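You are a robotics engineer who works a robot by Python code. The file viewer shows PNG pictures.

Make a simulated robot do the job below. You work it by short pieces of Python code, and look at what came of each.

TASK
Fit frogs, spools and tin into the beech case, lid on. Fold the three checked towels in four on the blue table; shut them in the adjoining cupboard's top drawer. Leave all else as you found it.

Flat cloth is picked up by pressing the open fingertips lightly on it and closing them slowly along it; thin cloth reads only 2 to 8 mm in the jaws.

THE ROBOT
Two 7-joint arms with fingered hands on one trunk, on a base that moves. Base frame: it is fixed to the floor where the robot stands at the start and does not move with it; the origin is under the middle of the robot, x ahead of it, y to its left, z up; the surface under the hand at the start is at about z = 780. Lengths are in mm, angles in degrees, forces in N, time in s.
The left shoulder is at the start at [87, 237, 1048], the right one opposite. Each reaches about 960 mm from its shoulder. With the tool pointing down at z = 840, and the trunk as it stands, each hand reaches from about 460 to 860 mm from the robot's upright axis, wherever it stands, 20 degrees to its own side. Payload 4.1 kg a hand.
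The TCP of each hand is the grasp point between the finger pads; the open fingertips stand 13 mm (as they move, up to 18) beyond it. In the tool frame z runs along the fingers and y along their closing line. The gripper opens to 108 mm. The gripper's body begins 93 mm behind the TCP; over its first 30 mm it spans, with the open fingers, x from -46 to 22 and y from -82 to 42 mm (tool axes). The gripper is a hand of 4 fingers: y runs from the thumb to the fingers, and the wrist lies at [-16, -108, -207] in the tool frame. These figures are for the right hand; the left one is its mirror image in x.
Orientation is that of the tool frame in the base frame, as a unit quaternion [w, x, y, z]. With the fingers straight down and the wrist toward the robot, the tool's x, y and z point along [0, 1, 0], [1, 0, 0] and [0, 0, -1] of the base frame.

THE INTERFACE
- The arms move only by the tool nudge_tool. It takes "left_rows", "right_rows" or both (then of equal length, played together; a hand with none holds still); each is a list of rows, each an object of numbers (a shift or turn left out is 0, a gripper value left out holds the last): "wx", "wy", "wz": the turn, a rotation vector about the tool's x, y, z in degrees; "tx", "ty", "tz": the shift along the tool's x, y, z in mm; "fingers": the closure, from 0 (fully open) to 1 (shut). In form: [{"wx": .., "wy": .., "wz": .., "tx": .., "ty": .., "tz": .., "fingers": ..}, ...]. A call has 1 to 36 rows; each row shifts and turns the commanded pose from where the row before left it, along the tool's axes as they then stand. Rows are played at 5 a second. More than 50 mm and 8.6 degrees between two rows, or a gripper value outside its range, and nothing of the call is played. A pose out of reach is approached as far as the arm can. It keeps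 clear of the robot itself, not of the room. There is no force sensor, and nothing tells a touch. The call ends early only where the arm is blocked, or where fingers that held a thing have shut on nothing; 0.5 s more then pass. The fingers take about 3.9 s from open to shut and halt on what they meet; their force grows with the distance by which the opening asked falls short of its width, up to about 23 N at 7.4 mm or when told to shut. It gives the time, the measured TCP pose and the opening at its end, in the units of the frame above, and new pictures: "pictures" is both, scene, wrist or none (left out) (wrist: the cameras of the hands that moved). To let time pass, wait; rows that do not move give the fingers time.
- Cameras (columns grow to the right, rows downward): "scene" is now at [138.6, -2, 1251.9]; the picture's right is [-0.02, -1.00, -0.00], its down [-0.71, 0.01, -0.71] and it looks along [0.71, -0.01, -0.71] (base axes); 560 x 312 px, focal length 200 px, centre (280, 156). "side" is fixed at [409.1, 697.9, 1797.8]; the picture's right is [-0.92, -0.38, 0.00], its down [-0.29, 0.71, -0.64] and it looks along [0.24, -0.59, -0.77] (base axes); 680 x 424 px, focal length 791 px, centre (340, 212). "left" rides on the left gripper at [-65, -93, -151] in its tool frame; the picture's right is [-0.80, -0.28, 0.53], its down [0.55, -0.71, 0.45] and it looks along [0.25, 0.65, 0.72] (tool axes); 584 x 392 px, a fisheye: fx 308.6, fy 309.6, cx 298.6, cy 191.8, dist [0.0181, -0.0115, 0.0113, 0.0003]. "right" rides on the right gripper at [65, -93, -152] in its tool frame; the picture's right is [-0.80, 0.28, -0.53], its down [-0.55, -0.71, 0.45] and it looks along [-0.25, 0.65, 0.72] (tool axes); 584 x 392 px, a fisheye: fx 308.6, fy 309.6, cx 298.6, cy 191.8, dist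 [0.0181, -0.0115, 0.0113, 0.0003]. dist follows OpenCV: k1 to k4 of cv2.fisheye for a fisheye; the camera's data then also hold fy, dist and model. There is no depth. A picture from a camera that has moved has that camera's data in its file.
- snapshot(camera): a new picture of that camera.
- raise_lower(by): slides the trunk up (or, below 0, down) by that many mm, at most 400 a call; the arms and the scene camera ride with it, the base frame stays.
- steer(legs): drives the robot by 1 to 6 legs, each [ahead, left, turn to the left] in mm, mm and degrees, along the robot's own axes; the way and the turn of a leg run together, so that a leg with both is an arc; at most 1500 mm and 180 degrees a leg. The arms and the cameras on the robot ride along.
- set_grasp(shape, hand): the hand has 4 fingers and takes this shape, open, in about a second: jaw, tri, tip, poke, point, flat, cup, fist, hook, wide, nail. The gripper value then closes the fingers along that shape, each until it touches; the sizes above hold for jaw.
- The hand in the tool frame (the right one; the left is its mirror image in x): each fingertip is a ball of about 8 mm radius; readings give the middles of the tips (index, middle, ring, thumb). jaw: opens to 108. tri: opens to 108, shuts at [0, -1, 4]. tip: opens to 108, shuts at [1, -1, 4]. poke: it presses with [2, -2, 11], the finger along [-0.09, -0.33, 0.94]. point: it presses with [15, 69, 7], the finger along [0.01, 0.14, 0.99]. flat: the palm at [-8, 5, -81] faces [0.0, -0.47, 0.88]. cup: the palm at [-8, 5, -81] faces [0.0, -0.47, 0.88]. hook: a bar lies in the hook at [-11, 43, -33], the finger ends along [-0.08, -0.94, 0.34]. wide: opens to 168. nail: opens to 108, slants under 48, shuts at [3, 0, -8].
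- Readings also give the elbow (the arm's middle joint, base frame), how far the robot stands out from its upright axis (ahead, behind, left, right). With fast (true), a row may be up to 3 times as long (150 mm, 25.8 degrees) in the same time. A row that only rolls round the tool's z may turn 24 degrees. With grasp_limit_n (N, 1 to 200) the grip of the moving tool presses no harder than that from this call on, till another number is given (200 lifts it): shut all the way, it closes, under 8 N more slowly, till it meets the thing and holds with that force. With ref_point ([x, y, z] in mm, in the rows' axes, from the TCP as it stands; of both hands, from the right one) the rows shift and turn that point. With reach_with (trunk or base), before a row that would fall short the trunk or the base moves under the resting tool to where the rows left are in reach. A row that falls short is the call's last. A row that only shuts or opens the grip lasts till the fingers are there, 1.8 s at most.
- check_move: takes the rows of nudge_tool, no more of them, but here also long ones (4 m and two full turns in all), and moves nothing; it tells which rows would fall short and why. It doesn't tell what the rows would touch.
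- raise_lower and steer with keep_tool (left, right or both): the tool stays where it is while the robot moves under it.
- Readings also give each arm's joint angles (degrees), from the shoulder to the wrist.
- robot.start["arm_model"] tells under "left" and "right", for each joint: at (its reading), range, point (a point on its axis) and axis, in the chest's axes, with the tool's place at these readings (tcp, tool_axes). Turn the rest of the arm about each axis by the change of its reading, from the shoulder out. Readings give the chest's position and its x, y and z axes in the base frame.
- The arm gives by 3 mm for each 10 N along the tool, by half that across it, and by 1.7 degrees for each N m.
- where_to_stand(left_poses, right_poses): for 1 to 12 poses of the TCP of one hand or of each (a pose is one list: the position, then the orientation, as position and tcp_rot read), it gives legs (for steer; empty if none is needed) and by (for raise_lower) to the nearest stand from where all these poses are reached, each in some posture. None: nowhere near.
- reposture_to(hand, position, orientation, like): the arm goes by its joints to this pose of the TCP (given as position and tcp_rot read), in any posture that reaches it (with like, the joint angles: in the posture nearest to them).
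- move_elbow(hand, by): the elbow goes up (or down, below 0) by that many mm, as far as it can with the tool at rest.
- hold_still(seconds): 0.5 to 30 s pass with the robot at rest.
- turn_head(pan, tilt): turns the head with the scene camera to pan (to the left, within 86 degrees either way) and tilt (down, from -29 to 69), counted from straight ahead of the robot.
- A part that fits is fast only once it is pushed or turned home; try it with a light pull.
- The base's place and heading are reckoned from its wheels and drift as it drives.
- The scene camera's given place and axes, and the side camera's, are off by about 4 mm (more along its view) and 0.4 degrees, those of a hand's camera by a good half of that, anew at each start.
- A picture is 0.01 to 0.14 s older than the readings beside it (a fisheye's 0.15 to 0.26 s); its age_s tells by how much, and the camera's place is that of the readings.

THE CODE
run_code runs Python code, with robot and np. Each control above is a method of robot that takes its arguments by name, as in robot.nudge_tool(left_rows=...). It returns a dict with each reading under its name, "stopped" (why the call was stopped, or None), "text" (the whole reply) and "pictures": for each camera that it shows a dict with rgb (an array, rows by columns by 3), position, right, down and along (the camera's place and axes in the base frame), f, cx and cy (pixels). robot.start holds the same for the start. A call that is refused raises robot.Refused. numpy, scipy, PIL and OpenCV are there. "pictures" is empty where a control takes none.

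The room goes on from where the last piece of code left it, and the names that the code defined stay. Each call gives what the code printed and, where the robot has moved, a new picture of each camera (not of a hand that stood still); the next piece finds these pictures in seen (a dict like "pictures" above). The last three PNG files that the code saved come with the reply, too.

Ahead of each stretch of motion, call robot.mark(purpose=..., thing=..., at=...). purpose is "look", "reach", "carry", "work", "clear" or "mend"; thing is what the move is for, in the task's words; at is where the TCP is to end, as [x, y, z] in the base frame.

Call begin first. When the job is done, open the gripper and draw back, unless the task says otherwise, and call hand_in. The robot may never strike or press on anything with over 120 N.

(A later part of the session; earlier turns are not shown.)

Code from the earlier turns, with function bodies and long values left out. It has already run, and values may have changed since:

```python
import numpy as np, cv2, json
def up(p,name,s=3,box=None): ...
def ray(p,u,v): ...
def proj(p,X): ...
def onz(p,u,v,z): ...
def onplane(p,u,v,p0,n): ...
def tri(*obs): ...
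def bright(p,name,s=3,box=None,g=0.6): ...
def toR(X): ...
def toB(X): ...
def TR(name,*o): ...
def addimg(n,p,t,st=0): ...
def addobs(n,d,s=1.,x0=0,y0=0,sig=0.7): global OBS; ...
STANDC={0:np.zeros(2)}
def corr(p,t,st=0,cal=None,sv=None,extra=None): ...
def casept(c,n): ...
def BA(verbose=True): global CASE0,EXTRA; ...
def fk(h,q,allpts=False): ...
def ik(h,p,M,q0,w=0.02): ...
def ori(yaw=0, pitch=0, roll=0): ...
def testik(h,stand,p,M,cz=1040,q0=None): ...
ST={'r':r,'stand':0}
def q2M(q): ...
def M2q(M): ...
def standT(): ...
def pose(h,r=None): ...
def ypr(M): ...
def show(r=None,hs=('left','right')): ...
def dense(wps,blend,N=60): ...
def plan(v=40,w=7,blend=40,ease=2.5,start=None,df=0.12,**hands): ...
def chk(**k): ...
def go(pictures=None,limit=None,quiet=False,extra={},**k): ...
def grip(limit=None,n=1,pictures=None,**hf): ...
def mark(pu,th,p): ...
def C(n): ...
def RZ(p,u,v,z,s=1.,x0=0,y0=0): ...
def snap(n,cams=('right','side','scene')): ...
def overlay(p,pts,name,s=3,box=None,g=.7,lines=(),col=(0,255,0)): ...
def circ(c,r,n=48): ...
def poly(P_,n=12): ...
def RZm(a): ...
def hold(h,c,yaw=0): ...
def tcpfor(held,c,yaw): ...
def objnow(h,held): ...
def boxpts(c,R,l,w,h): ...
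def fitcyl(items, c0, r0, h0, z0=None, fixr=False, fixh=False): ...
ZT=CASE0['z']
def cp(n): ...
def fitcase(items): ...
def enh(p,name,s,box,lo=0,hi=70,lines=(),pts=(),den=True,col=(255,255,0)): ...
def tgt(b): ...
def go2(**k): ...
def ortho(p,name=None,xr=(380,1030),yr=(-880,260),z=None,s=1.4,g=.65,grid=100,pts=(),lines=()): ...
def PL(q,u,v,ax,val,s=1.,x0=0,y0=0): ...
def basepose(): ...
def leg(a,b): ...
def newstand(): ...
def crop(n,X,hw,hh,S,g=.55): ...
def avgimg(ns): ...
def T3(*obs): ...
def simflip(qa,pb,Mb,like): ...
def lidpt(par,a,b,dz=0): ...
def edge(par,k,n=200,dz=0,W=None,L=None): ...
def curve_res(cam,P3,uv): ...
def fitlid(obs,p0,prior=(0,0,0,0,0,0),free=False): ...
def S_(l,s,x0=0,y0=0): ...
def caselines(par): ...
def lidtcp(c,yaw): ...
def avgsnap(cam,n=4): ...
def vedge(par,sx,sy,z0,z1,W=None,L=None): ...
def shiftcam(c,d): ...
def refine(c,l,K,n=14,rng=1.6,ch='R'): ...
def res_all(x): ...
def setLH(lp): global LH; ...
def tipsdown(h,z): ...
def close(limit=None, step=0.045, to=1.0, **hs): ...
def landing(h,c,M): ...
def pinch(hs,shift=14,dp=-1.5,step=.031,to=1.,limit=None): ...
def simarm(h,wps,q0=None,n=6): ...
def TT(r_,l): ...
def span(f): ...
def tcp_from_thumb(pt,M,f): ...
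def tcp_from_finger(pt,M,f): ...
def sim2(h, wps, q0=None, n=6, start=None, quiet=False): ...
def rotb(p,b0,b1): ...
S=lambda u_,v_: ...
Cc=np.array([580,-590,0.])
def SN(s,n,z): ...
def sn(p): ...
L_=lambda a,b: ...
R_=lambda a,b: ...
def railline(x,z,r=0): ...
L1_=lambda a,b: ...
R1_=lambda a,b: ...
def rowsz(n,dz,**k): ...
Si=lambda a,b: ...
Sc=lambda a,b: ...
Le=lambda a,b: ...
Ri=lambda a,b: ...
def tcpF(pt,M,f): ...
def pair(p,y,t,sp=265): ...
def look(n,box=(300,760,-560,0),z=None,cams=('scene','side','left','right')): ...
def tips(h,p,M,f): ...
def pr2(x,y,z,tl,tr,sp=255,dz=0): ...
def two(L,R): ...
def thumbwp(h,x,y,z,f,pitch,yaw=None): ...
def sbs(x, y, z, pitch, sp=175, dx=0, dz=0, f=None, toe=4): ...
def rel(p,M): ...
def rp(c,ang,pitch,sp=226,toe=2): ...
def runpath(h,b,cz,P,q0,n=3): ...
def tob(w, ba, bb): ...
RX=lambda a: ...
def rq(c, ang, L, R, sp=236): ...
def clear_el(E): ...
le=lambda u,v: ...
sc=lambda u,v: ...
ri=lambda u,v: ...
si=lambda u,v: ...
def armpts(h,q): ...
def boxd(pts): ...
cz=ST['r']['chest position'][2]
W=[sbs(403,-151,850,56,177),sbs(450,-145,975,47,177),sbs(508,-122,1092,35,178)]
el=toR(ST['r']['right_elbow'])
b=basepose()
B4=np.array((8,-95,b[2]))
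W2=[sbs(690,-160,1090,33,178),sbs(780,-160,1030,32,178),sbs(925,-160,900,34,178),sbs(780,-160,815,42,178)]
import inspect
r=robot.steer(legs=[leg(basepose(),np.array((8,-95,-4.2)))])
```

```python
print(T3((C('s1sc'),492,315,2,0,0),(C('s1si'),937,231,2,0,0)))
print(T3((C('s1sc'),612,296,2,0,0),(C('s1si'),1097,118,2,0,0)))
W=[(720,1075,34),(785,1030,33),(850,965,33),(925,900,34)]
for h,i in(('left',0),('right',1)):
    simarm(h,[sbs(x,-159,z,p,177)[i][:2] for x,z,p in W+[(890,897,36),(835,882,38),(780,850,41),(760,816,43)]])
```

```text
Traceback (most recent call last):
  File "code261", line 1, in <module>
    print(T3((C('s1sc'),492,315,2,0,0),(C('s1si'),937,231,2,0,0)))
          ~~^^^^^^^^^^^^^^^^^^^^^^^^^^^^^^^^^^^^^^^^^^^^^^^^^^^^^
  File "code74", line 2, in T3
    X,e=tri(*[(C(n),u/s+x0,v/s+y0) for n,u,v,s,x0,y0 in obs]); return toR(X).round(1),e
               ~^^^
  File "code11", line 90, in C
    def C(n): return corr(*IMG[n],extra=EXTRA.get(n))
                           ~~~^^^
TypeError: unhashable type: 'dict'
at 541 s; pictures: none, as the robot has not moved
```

```python
print(T3(('s1sc',492,315,2,0,0),('s1si',937,231,2,0,0)))
print(T3(('s1sc',612,296,2,0,0),('s1si',1097,118,2,0,0)))
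W=[(720,1075,34),(785,1030,33),(850,965,33),(925,900,34)]
for h,i in(('left',0),('right',1)):
    simarm(h,[sbs(x,-159,z,p,177)[i][:2] for x,z,p in W+[(890,897,36),(835,882,38),(780,850,41),(760,816,43)]])
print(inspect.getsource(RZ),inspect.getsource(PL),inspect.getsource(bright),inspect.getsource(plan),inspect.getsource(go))
```

```text
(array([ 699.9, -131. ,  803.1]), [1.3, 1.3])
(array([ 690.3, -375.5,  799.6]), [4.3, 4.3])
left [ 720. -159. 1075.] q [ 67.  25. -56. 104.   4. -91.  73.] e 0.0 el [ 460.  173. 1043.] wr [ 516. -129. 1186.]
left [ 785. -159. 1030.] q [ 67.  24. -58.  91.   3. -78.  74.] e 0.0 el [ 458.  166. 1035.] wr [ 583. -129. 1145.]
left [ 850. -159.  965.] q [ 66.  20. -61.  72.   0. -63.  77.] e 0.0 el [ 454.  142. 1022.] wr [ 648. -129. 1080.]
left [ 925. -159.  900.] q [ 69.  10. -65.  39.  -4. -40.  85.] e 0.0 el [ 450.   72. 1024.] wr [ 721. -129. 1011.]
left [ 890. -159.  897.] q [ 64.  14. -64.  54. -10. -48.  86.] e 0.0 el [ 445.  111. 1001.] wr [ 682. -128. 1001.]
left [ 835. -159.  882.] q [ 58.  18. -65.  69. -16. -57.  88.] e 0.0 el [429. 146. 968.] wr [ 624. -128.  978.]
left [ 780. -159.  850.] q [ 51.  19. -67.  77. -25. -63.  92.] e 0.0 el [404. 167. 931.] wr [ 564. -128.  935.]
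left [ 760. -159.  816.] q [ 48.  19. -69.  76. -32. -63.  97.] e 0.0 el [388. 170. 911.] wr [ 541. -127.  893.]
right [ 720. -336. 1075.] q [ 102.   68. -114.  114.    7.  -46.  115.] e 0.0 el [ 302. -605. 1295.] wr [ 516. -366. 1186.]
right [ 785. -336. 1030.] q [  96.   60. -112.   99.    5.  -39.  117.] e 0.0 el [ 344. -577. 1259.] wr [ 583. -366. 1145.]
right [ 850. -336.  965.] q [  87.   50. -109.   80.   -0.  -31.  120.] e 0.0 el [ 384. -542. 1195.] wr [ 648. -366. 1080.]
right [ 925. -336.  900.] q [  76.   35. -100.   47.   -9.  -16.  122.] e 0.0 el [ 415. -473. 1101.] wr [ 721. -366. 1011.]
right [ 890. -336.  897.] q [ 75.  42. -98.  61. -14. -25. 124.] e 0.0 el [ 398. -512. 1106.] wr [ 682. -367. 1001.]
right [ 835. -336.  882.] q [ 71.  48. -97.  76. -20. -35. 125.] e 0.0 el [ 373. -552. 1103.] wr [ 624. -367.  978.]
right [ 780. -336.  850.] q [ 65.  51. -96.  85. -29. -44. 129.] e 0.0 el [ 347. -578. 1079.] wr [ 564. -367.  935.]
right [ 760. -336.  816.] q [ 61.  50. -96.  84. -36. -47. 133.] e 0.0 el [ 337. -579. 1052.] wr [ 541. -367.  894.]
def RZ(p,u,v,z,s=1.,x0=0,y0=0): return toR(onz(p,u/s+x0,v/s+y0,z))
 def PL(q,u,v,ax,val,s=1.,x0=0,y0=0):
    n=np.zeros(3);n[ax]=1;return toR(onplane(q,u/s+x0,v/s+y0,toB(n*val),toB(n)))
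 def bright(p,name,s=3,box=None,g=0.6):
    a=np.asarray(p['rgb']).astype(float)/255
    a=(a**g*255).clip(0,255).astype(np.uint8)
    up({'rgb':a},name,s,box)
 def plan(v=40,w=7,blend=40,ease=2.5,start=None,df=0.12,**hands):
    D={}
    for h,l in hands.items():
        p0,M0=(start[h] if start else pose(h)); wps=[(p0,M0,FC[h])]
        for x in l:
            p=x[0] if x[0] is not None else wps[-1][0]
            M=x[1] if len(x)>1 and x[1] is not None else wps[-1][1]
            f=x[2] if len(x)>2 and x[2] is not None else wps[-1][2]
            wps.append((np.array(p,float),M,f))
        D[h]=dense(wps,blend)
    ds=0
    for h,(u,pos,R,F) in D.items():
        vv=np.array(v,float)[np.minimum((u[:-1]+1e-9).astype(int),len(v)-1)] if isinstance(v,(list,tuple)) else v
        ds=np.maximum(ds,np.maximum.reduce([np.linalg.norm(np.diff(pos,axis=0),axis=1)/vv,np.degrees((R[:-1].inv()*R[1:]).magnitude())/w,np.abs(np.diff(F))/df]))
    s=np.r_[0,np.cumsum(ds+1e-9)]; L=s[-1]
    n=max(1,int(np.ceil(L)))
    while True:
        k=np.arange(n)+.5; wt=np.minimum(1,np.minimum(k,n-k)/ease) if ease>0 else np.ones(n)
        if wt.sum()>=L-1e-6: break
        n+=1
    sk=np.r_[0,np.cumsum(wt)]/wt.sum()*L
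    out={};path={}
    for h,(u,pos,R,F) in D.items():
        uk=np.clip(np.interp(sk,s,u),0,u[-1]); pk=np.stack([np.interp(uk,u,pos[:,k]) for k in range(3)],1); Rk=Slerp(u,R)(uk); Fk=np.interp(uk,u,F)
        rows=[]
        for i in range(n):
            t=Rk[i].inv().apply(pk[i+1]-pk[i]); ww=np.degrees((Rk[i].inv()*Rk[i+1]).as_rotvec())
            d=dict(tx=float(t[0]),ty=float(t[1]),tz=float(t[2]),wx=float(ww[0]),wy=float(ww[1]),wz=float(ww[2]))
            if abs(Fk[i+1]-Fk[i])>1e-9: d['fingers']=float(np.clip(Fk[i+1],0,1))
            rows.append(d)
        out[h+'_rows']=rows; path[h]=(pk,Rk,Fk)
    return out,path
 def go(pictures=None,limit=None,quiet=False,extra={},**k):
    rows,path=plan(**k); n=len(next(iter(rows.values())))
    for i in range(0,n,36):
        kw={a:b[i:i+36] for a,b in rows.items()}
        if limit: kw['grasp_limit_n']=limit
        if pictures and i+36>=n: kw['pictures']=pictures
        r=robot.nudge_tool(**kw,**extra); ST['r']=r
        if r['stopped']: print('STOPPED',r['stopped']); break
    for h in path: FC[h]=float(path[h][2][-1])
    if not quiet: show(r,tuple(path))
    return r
at 541 s; pictures: none, as the robot has not moved
```

```python
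mark('work','red checked towel',(925,-159,905))
W=[(765,1052,33),(850,975,33),(925,905,34)]
go2(left=[sbs(x,-159,z,p,177)[0] for x,z,p in W],right=[sbs(x,-159,z,p,177)[1] for x,z,p in W],v=24,blend=40)
look('s2')
bright(C('s2sc'),'a.png',4,(200,60,400,200)); bright(C('s2si'),'b.png',3,(380,0,680,200)); bright(C('s2le'),'c.png',2)
```

```text
left [ 925.8 -159.6  906. ] ypr [-4.1 34.   0.2] w 0.0 q [ 69.3  11.3 -63.7  43.   -4.1 -42.5  82.7] elb [ 450.9   81.3 1024. ]
right [ 926.1 -336.7  906.7] ypr [ 4.  33.9 -0.1] w 0.0 q [  78.2   37.5 -101.5   51.4   -7.3  -18.2  121.4] elb [ 413.6 -481.  1114. ]
t 545.2 stopped None chest [  -4.9  -93.6 1145.2]
at 545 s; pictures: scene, right, left, side, a.png, b.png, c.png
```

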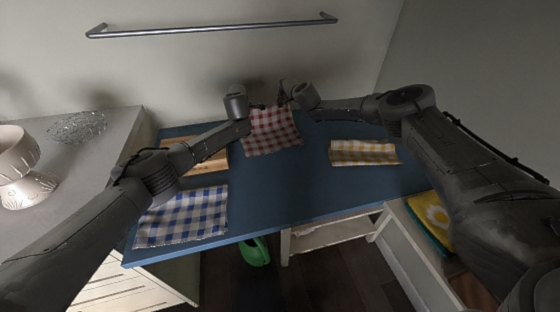

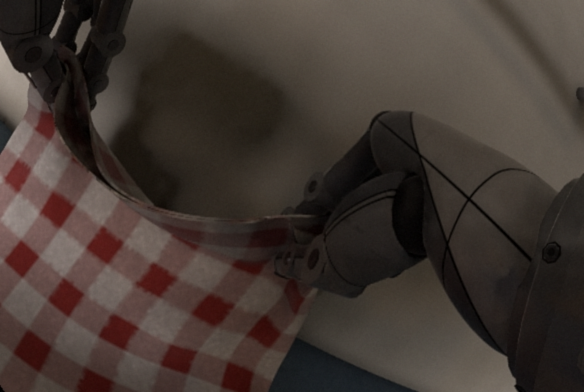

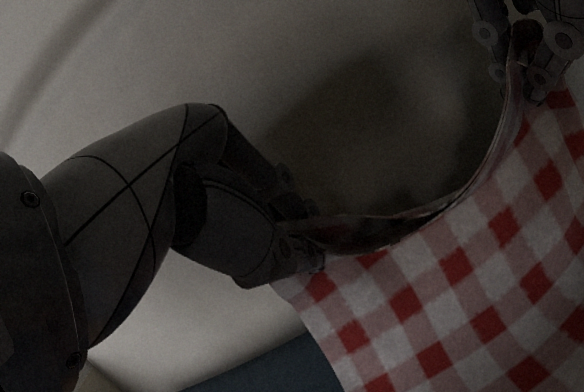

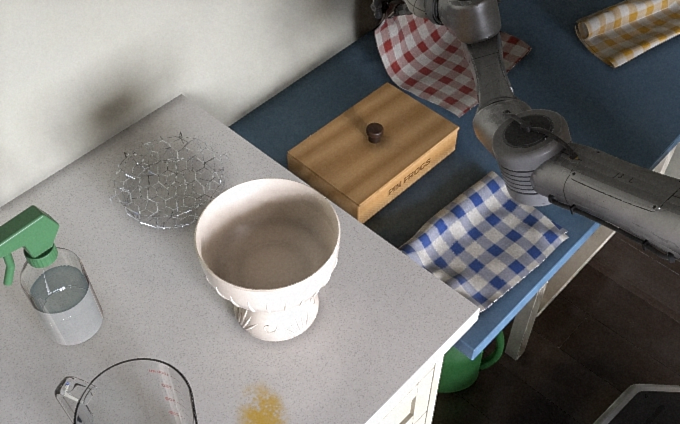

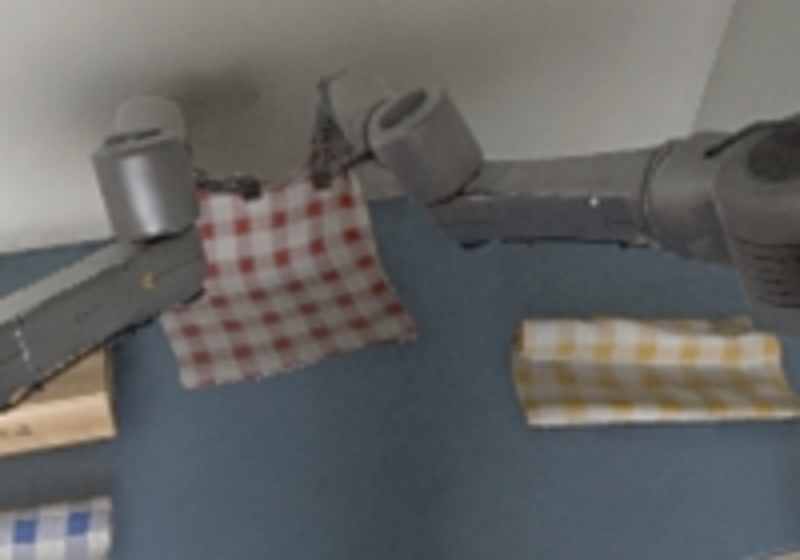

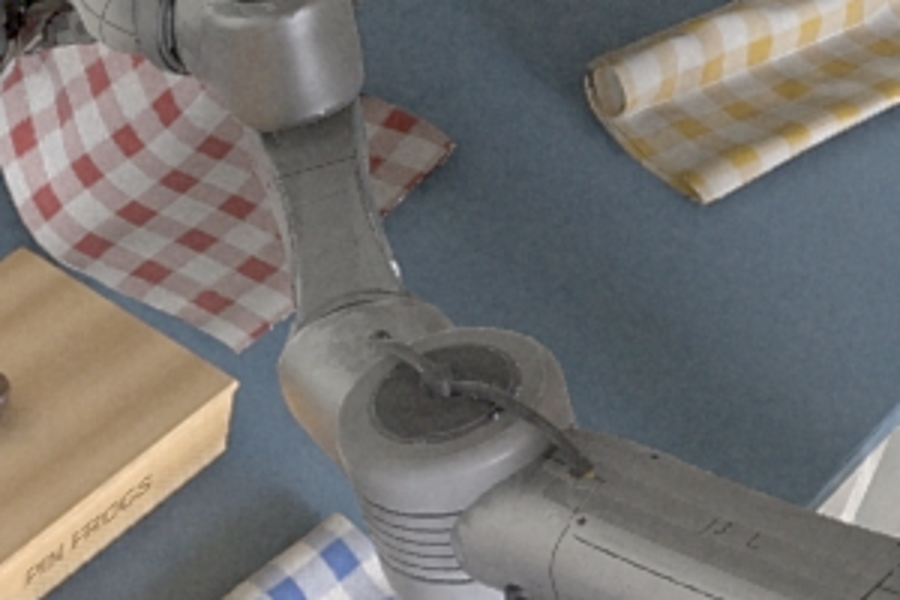

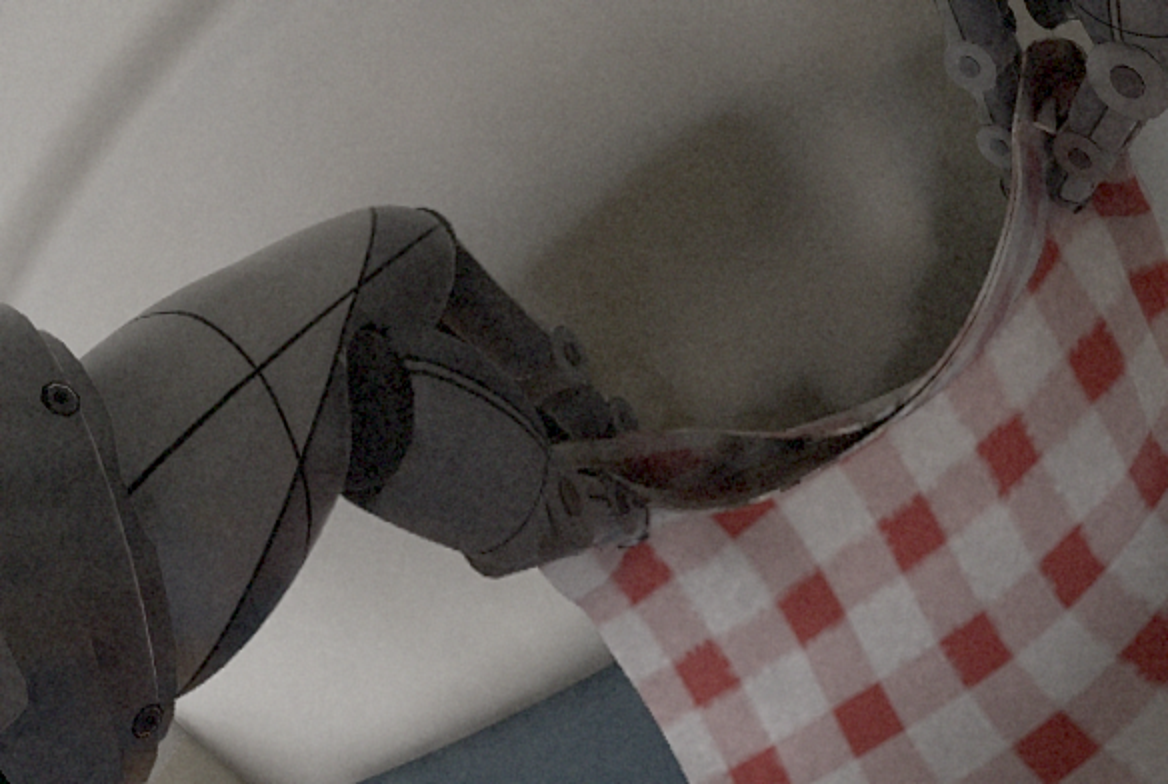

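```python
print(RZ(C('s2sc'),187,389,ZT+3,4,200,60),RZ(C('s2sc'),416,337,ZT+3,4,200,60))
print(RZ(C('s2si'),240,352,ZT+3,3,380,0),RZ(C('s2si'),455,146,ZT+3,3,380,0))
print(T3(('s2sc',187,389,4,200,60),('s2si',240,352,3,380,0)),T3(('s2sc',416,337,4,200,60),('s2si',455,146,3,380,0)))
o=ortho(C('s2si'),'a.png',xr=(650,1020),yr=(-450,0),z=ZT+3,s=2.2,grid=50)
o=ortho(C('s2sc'),'b.png',xr=(650,1020),yr=(-450,0),z=ZT+3,s=2.2,grid=50)
bright(C('s2ri'),'c.png',2)
```

```text
[ 716.  -134.   785.6] [ 734.1 -383.8  785.6]
[ 719.6 -134.   785.6] [ 736.8 -390.9  785.6]
(array([ 719.4, -134.4,  783.9]), [1.2, 1.2]) (array([ 732.2, -383.3,  789.9]), [2.0, 2.0])
at 545 s; pictures: a.png, b.png, c.png
```

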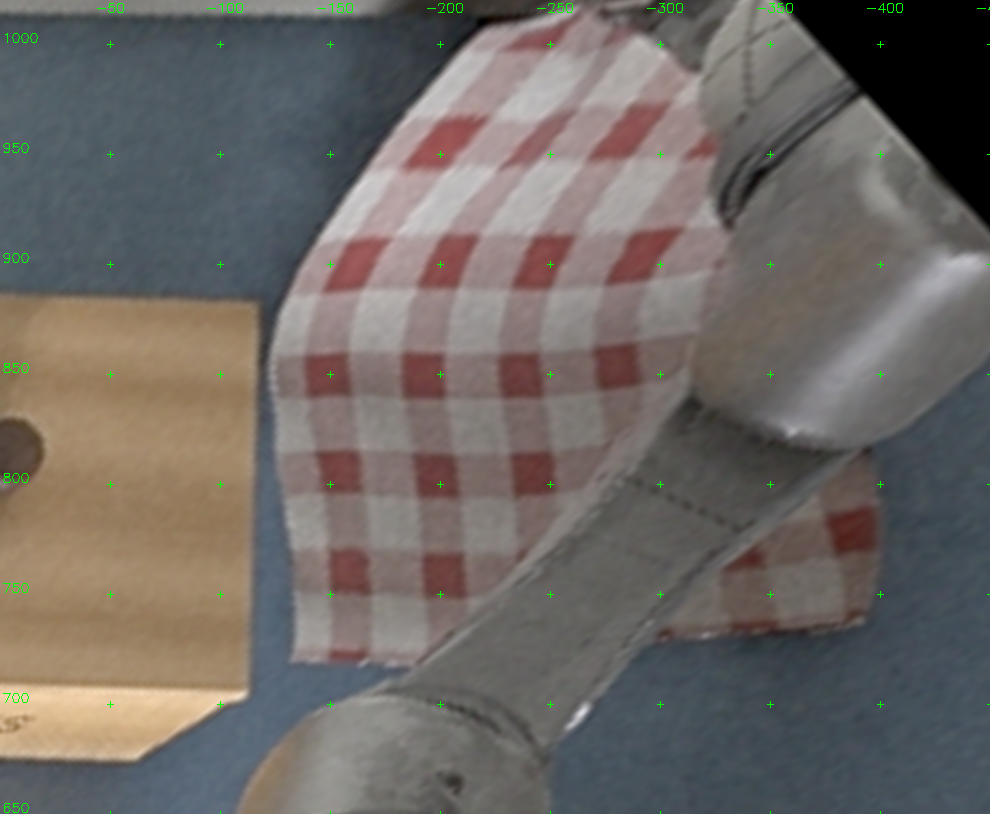

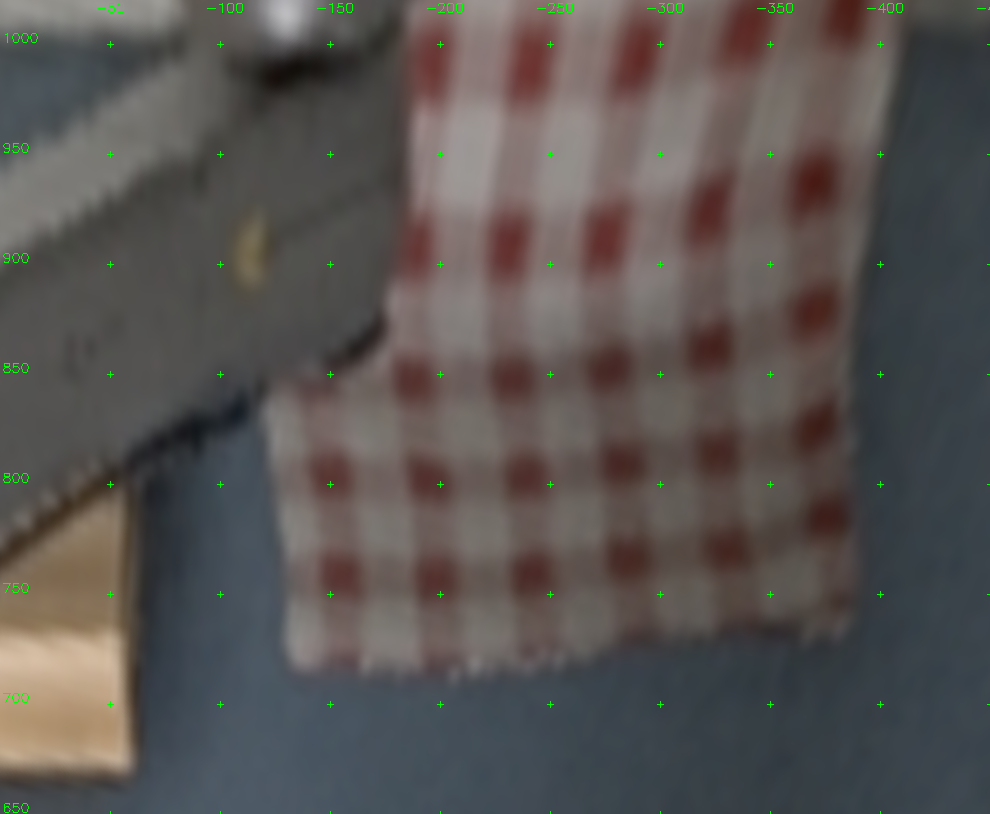

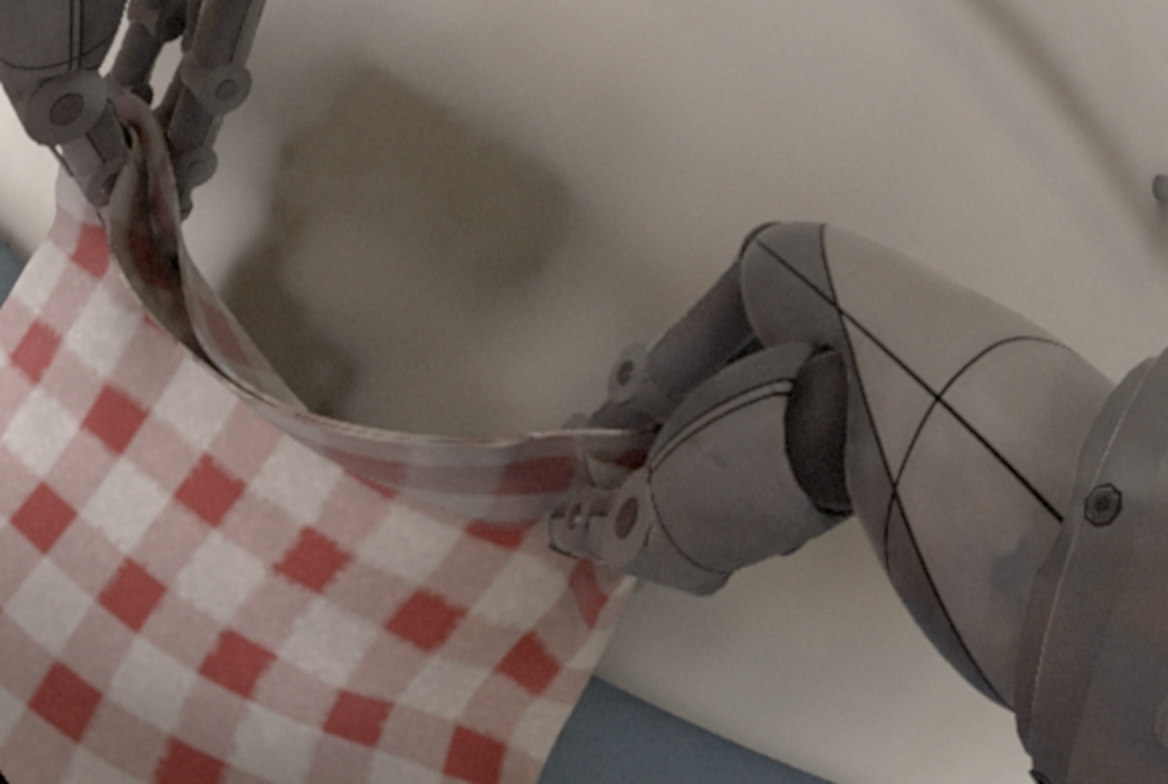

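```python
mark('work','red checked towel',(762,-168,816))
W=[(890,899,36,-161,-2),(835,883,38,-164,-6),(790,852,41,-166,-9),(773,817,43,-168,-11)]
def sbs2(x,y,z,p,dx,sp=177,yaw=0,f=None):
    L,R=sbs(x,y,z,p,sp,dx=dx,f=f); return (L[0],ori(-4+yaw,p,0),f),(R[0],ori(4+yaw,p,0),f)
WW=[sbs2(x,y,z,p,dx,yaw=-dx/11*3) for x,z,p,y,dx in W]
go2(left=[a[0] for a in WW],right=[a[1] for a in WW],v=18,blend=25)
look('s3')
bright(C('s3sc'),'a.png',4,(200,60,400,200)); bright(C('s3si'),'b.png',3,(380,0,680,200)); bright(C('s3le'),'c.png',2)
```

```text
left [ 761.9 -168.2  817.3] ypr [-0.8 43.  -0.6] w 0.0 q [ 48.7  16.2 -68.7  74.6 -31.9 -66.6  97.2] elb [388.6 154.1 910. ]
right [ 772.2 -344.2  816.5] ypr [ 6.8 43.1  0.5] w 0.0 q [ 58.7  51.3 -91.2  80.7 -41.9 -40.  134.8] elb [ 327.6 -585.5 1045. ]
t 549.4 stopped None chest [  -6.1  -93.8 1146. ]
at 549 s; pictures: scene, right, left, side, a.png, b.png, c.png
```

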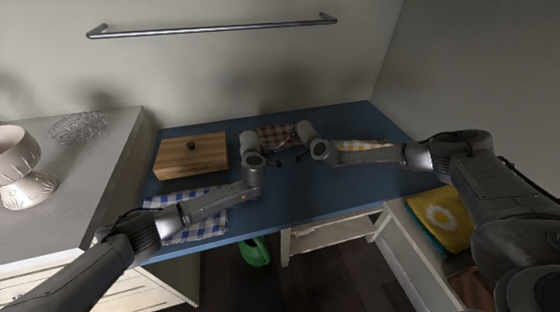

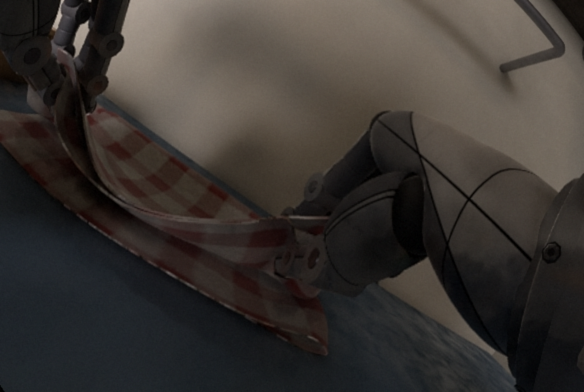

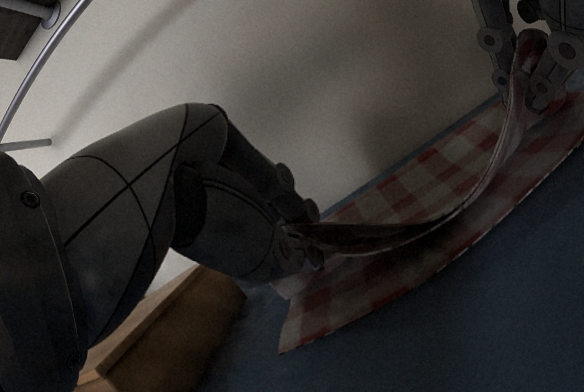

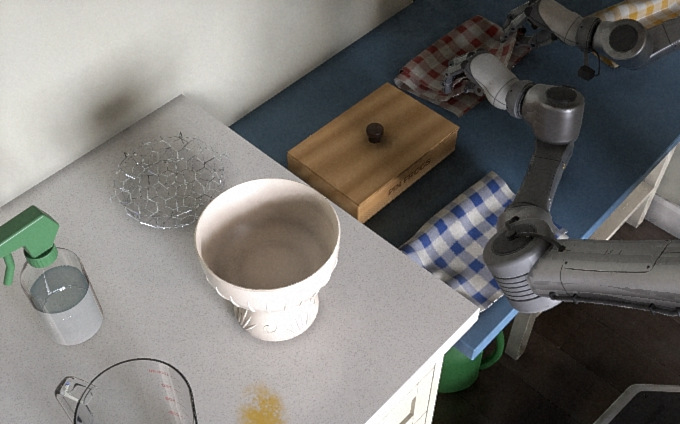

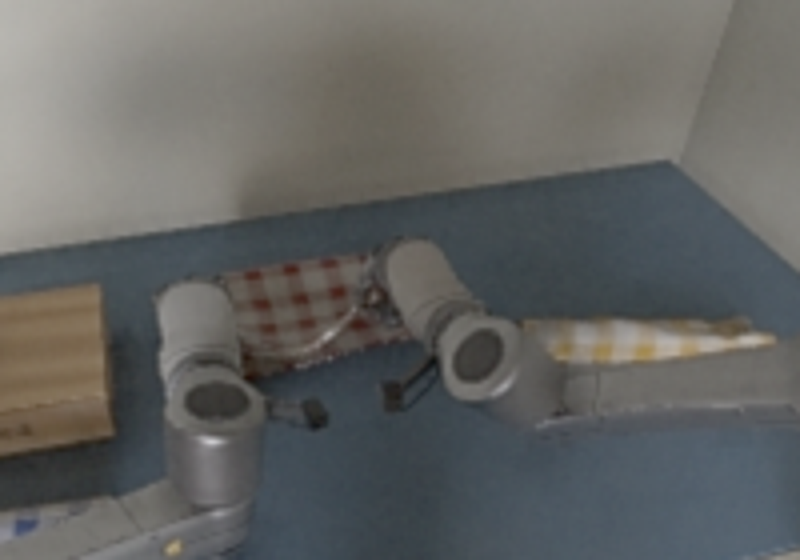

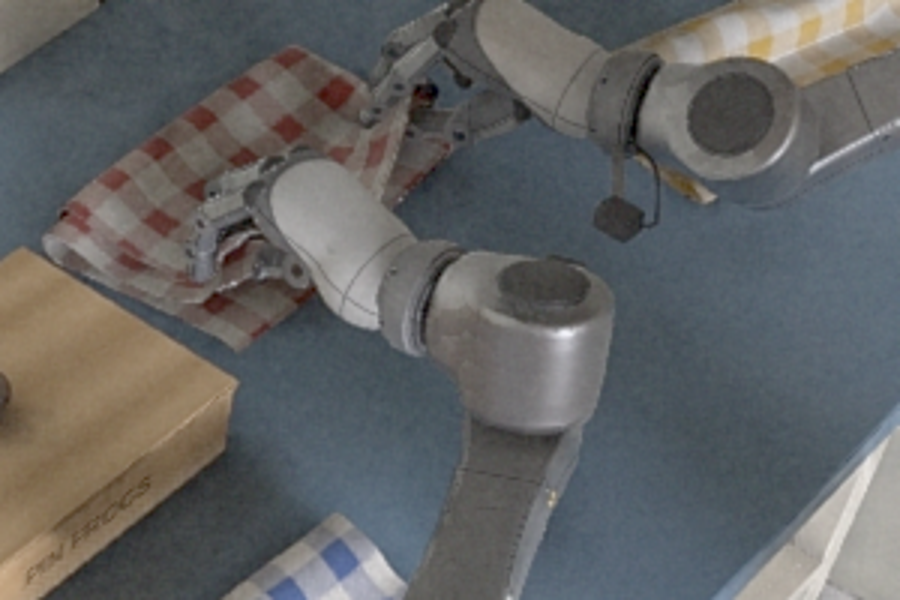

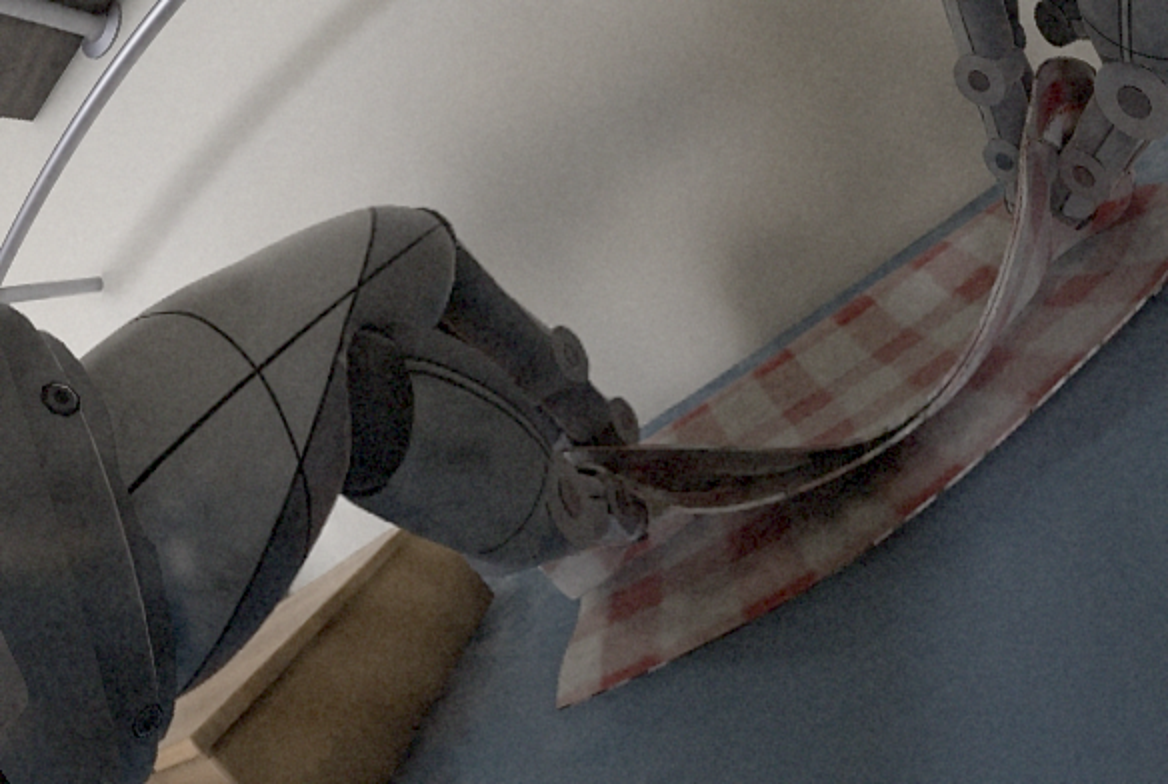

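```python
def curvematch(n1,P1,n2,P2):
    # P in full-res pixel coords; densify P2 and find best match for each P1
    P2=np.array(P2,float); t=np.linspace(0,len(P2)-1,200); D=np.stack([np.interp(t,range(len(P2)),P2[:,k]) for k in(0,1)],1)
    a,b=C(n1),C(n2)
    for u,v in P1:
        R=[tri((a,u,v),(b,*d)) for d in D]; e=[max(x[1]) for x in R]; i=int(np.argmin(e))
        print((u,v),toR(R[i][0]).round(1),round(e[i],2),i)
Pl=np.array([(660,510),(720,511),(780,497),(840,472),(900,435),(950,385),(990,320),(1012,230)])/2
Ps=np.array([(245,348),(262,356),(283,358),(305,352),(330,337),(350,315)])/4+(200,60)
curvematch('s3sc',Ps,'s3le',Pl)
print(RZ(C('s3le'),557,708,ZT+2,2),RZ(C('s3le'),900,525,ZT+2,2),RZ(C('s3ri'),326,355,ZT+2))
ortho(C('s3si'),'a.png',xr=(650,1020),yr=(-450,0),z=ZT+10,s=2.2,grid=50); bright(C('s3ri'),'c.png',2,g=.5)
```

```text
(np.float64(261.25), np.float64(147.0)) [ 734.5 -198.7  811.4] 0.0 19
(np.float64(265.5), np.float64(149.0)) [ 715.7 -212.6  813.7] 0.1 42
(np.float64(270.75), np.float64(149.5)) [ 710.8 -233.   810.8] 0.0 85
(np.float64(276.25), np.float64(148.0)) [ 714.9 -256.8  810. ] 0.1 129
(np.float64(282.5), np.float64(144.25)) [ 722.8 -285.   817.4] 0.0 175
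(np.float64(287.5), np.float64(138.75)) [ 746.4 -311.9  822.6] 1.0 199
[ 722.7 -135.1  784.6] [ 722.7 -239.5  784.6] [ 736.5 -386.4  784.6]
at 549 s; pictures: a.png, c.png
```

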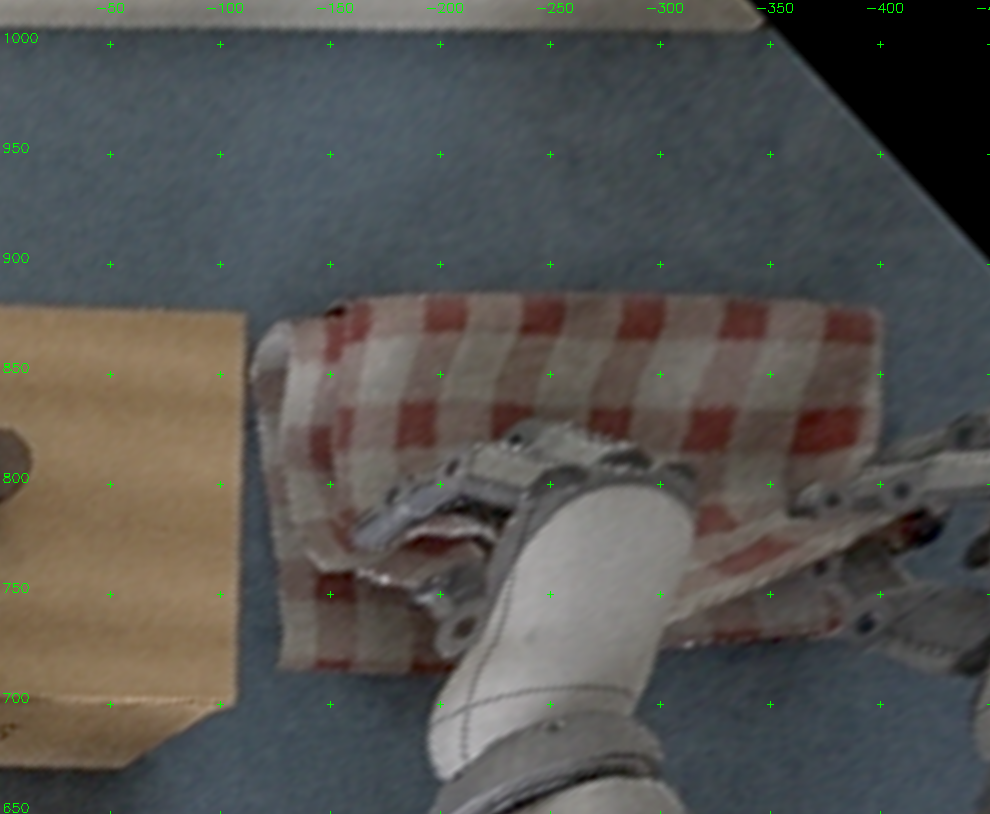

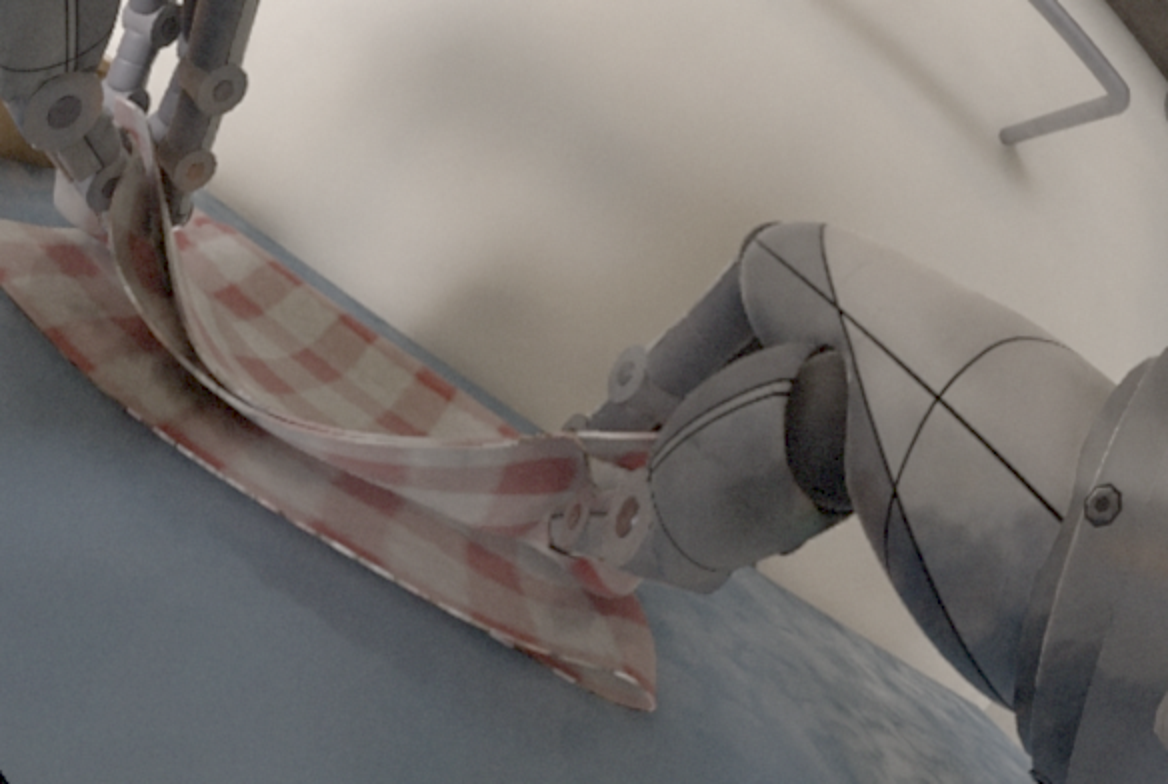

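```python
mark('clear','red checked towel',(667,-168,867))
go2(left=rel(*pose('left')),right=rel(*pose('right')),v=[8,12,20,28],blend=10,df=.06)
look('s4')
ortho(C('s4si'),'a.png',xr=(650,1020),yr=(-450,0),z=ZT+8,s=2.2,grid=50)
bright(C('s4ri'),'b.png',2,g=.5); bright(C('s4le'),'c.png',2,g=.5)
```

```text
left [ 667.  -167.1  867.6] ypr [-0.8 43.  -0.6] w 36.8 q [ 44.1  18.4 -68.3  97.1 -32.6 -82.4  86.7] elb [369.5 176.9 891. ]
right [ 678.  -355.2  866.5] ypr [ 6.8 43.1  0.5] w 33.6 q [ 58.4  64.1 -93.5 105.4 -37.1 -50.7 126.8] elb [ 279.3 -641.9 1089. ]
t 552.5 stopped None chest [  -6.9  -93.9 1145.9]
at 553 s; pictures: scene, right, left, side, a.png, b.png, c.png
```

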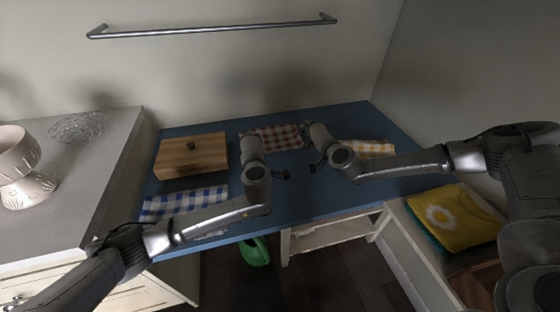

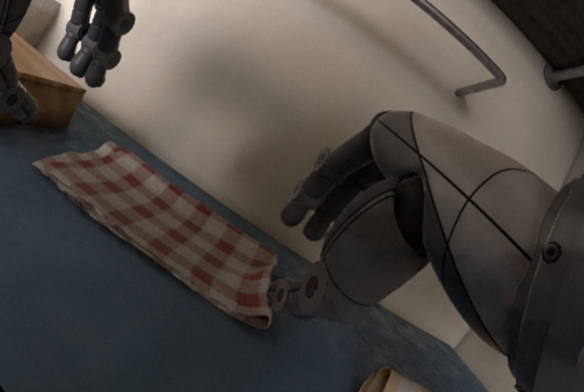

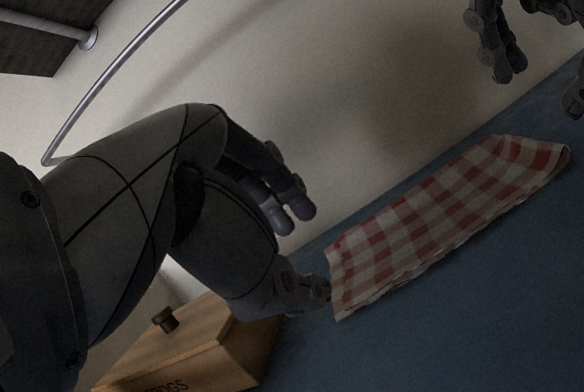

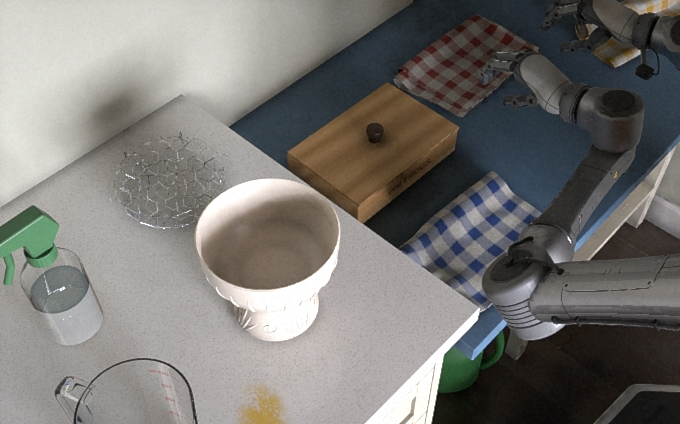

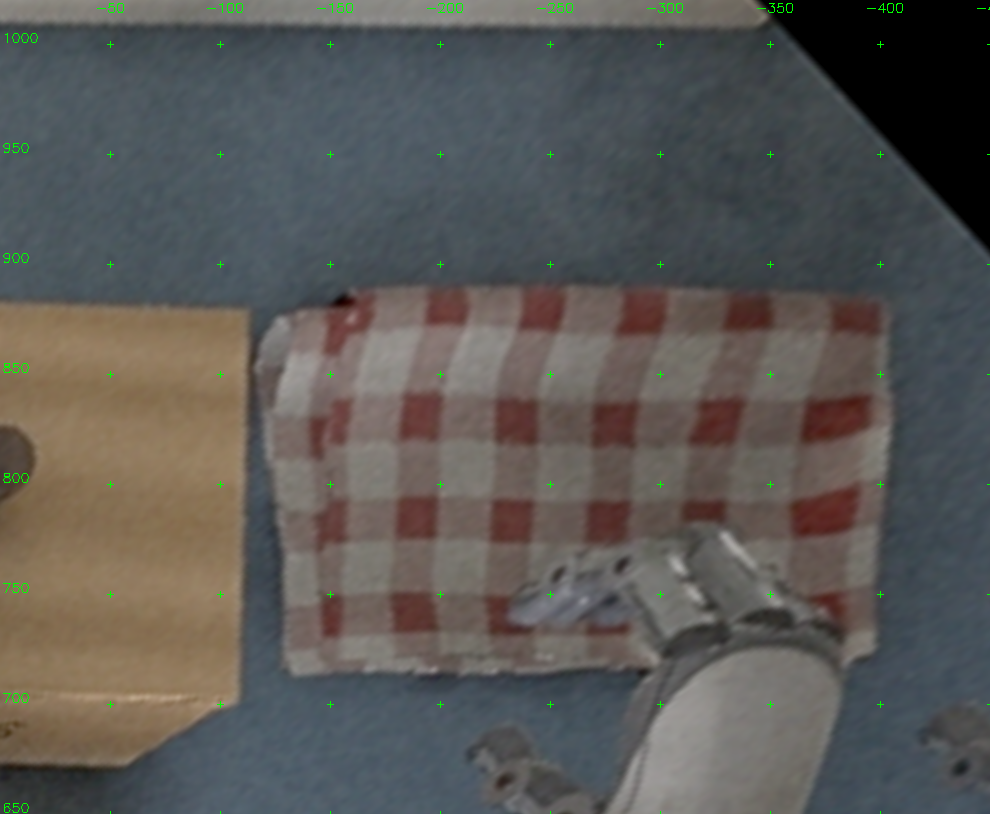

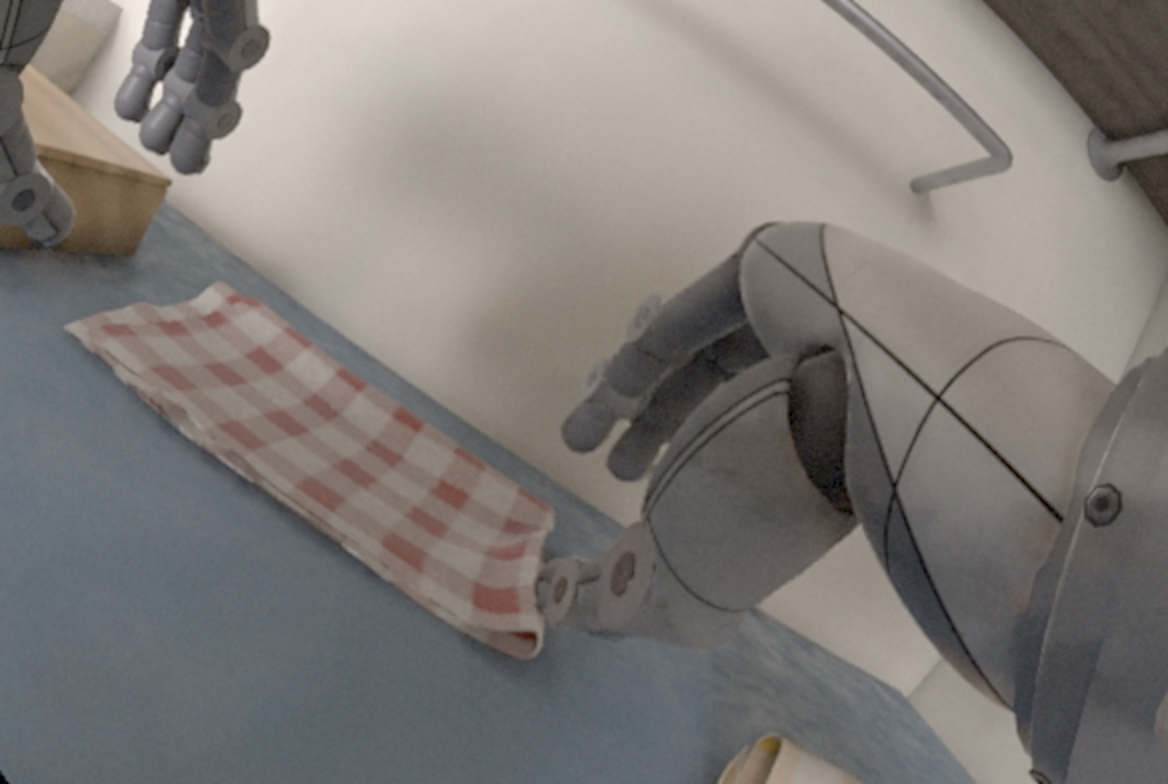

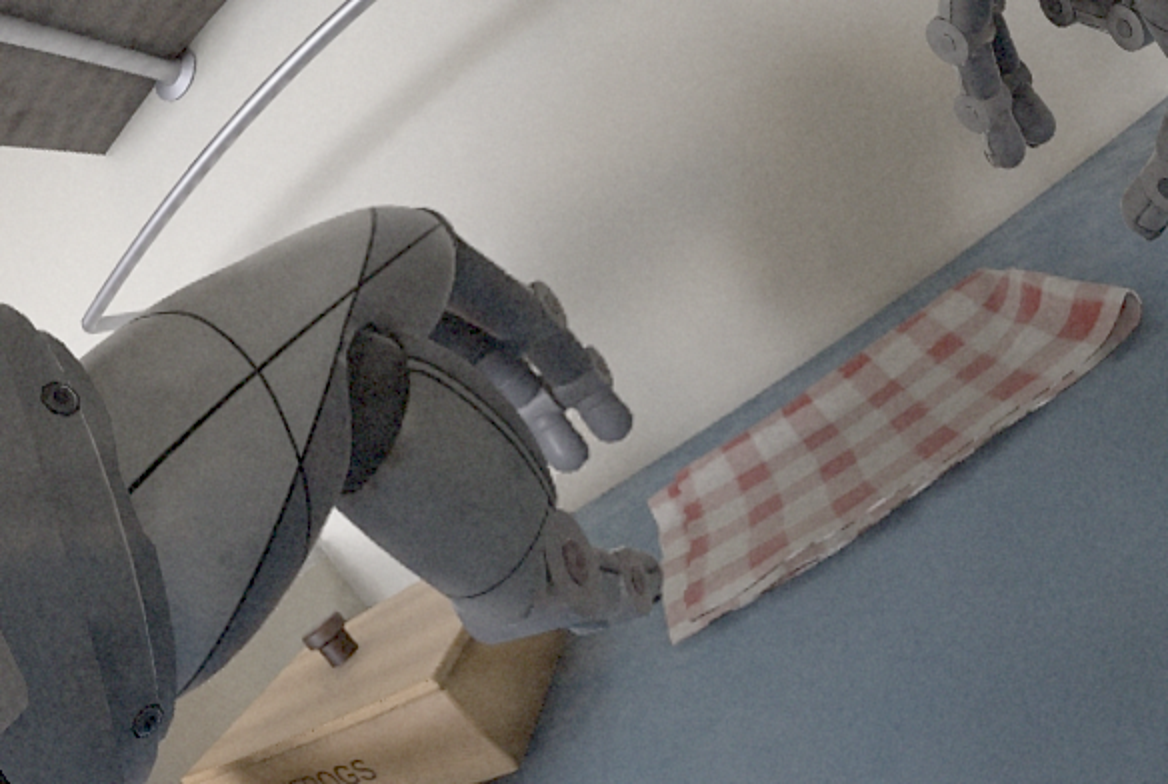

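```python
ortho(C('s2si'),'a.png',xr=(450,800),yr=(-800,-380),z=ZT+5,s=2.2,grid=50)
ortho(C('s2sc'),'b.png',xr=(450,800),yr=(-800,-380),z=ZT+5,s=2.2,grid=50)
bright(C('s2si'),'c.png',8,(560,0,680,80))
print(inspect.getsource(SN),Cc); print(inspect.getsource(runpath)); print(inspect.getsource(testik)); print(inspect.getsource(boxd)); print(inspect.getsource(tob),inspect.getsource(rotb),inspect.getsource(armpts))
print(STANDC)
```

```text
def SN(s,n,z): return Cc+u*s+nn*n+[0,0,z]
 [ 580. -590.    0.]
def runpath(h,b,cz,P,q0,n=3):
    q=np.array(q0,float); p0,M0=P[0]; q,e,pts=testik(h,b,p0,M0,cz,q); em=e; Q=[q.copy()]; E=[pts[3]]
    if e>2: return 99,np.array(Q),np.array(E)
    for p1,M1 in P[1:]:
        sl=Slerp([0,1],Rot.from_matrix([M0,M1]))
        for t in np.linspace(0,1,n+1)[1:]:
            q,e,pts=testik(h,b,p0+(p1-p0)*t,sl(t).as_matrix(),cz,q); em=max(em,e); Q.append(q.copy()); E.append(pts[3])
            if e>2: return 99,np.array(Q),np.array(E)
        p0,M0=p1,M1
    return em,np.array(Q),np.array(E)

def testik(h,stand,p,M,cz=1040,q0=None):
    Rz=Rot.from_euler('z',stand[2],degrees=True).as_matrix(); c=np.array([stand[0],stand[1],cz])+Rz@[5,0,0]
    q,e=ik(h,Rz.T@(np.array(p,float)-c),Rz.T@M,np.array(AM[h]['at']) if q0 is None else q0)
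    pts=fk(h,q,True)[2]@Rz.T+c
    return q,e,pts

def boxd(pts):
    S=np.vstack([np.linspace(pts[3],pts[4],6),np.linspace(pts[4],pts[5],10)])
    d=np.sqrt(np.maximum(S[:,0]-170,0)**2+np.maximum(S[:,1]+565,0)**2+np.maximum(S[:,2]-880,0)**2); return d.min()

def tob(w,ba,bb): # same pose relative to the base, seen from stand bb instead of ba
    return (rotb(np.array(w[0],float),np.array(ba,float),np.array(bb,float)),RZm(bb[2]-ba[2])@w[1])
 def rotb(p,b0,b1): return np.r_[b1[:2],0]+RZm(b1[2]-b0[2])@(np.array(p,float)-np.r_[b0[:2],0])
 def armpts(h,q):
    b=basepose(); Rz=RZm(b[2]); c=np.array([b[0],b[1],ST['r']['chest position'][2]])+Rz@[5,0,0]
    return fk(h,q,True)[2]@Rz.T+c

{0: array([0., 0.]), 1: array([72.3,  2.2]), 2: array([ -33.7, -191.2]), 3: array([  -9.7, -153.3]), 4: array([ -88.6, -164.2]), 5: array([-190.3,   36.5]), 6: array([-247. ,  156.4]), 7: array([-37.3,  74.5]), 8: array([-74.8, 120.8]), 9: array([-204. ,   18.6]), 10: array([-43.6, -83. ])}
at 553 s; pictures: a.png, b.png, c.png
```

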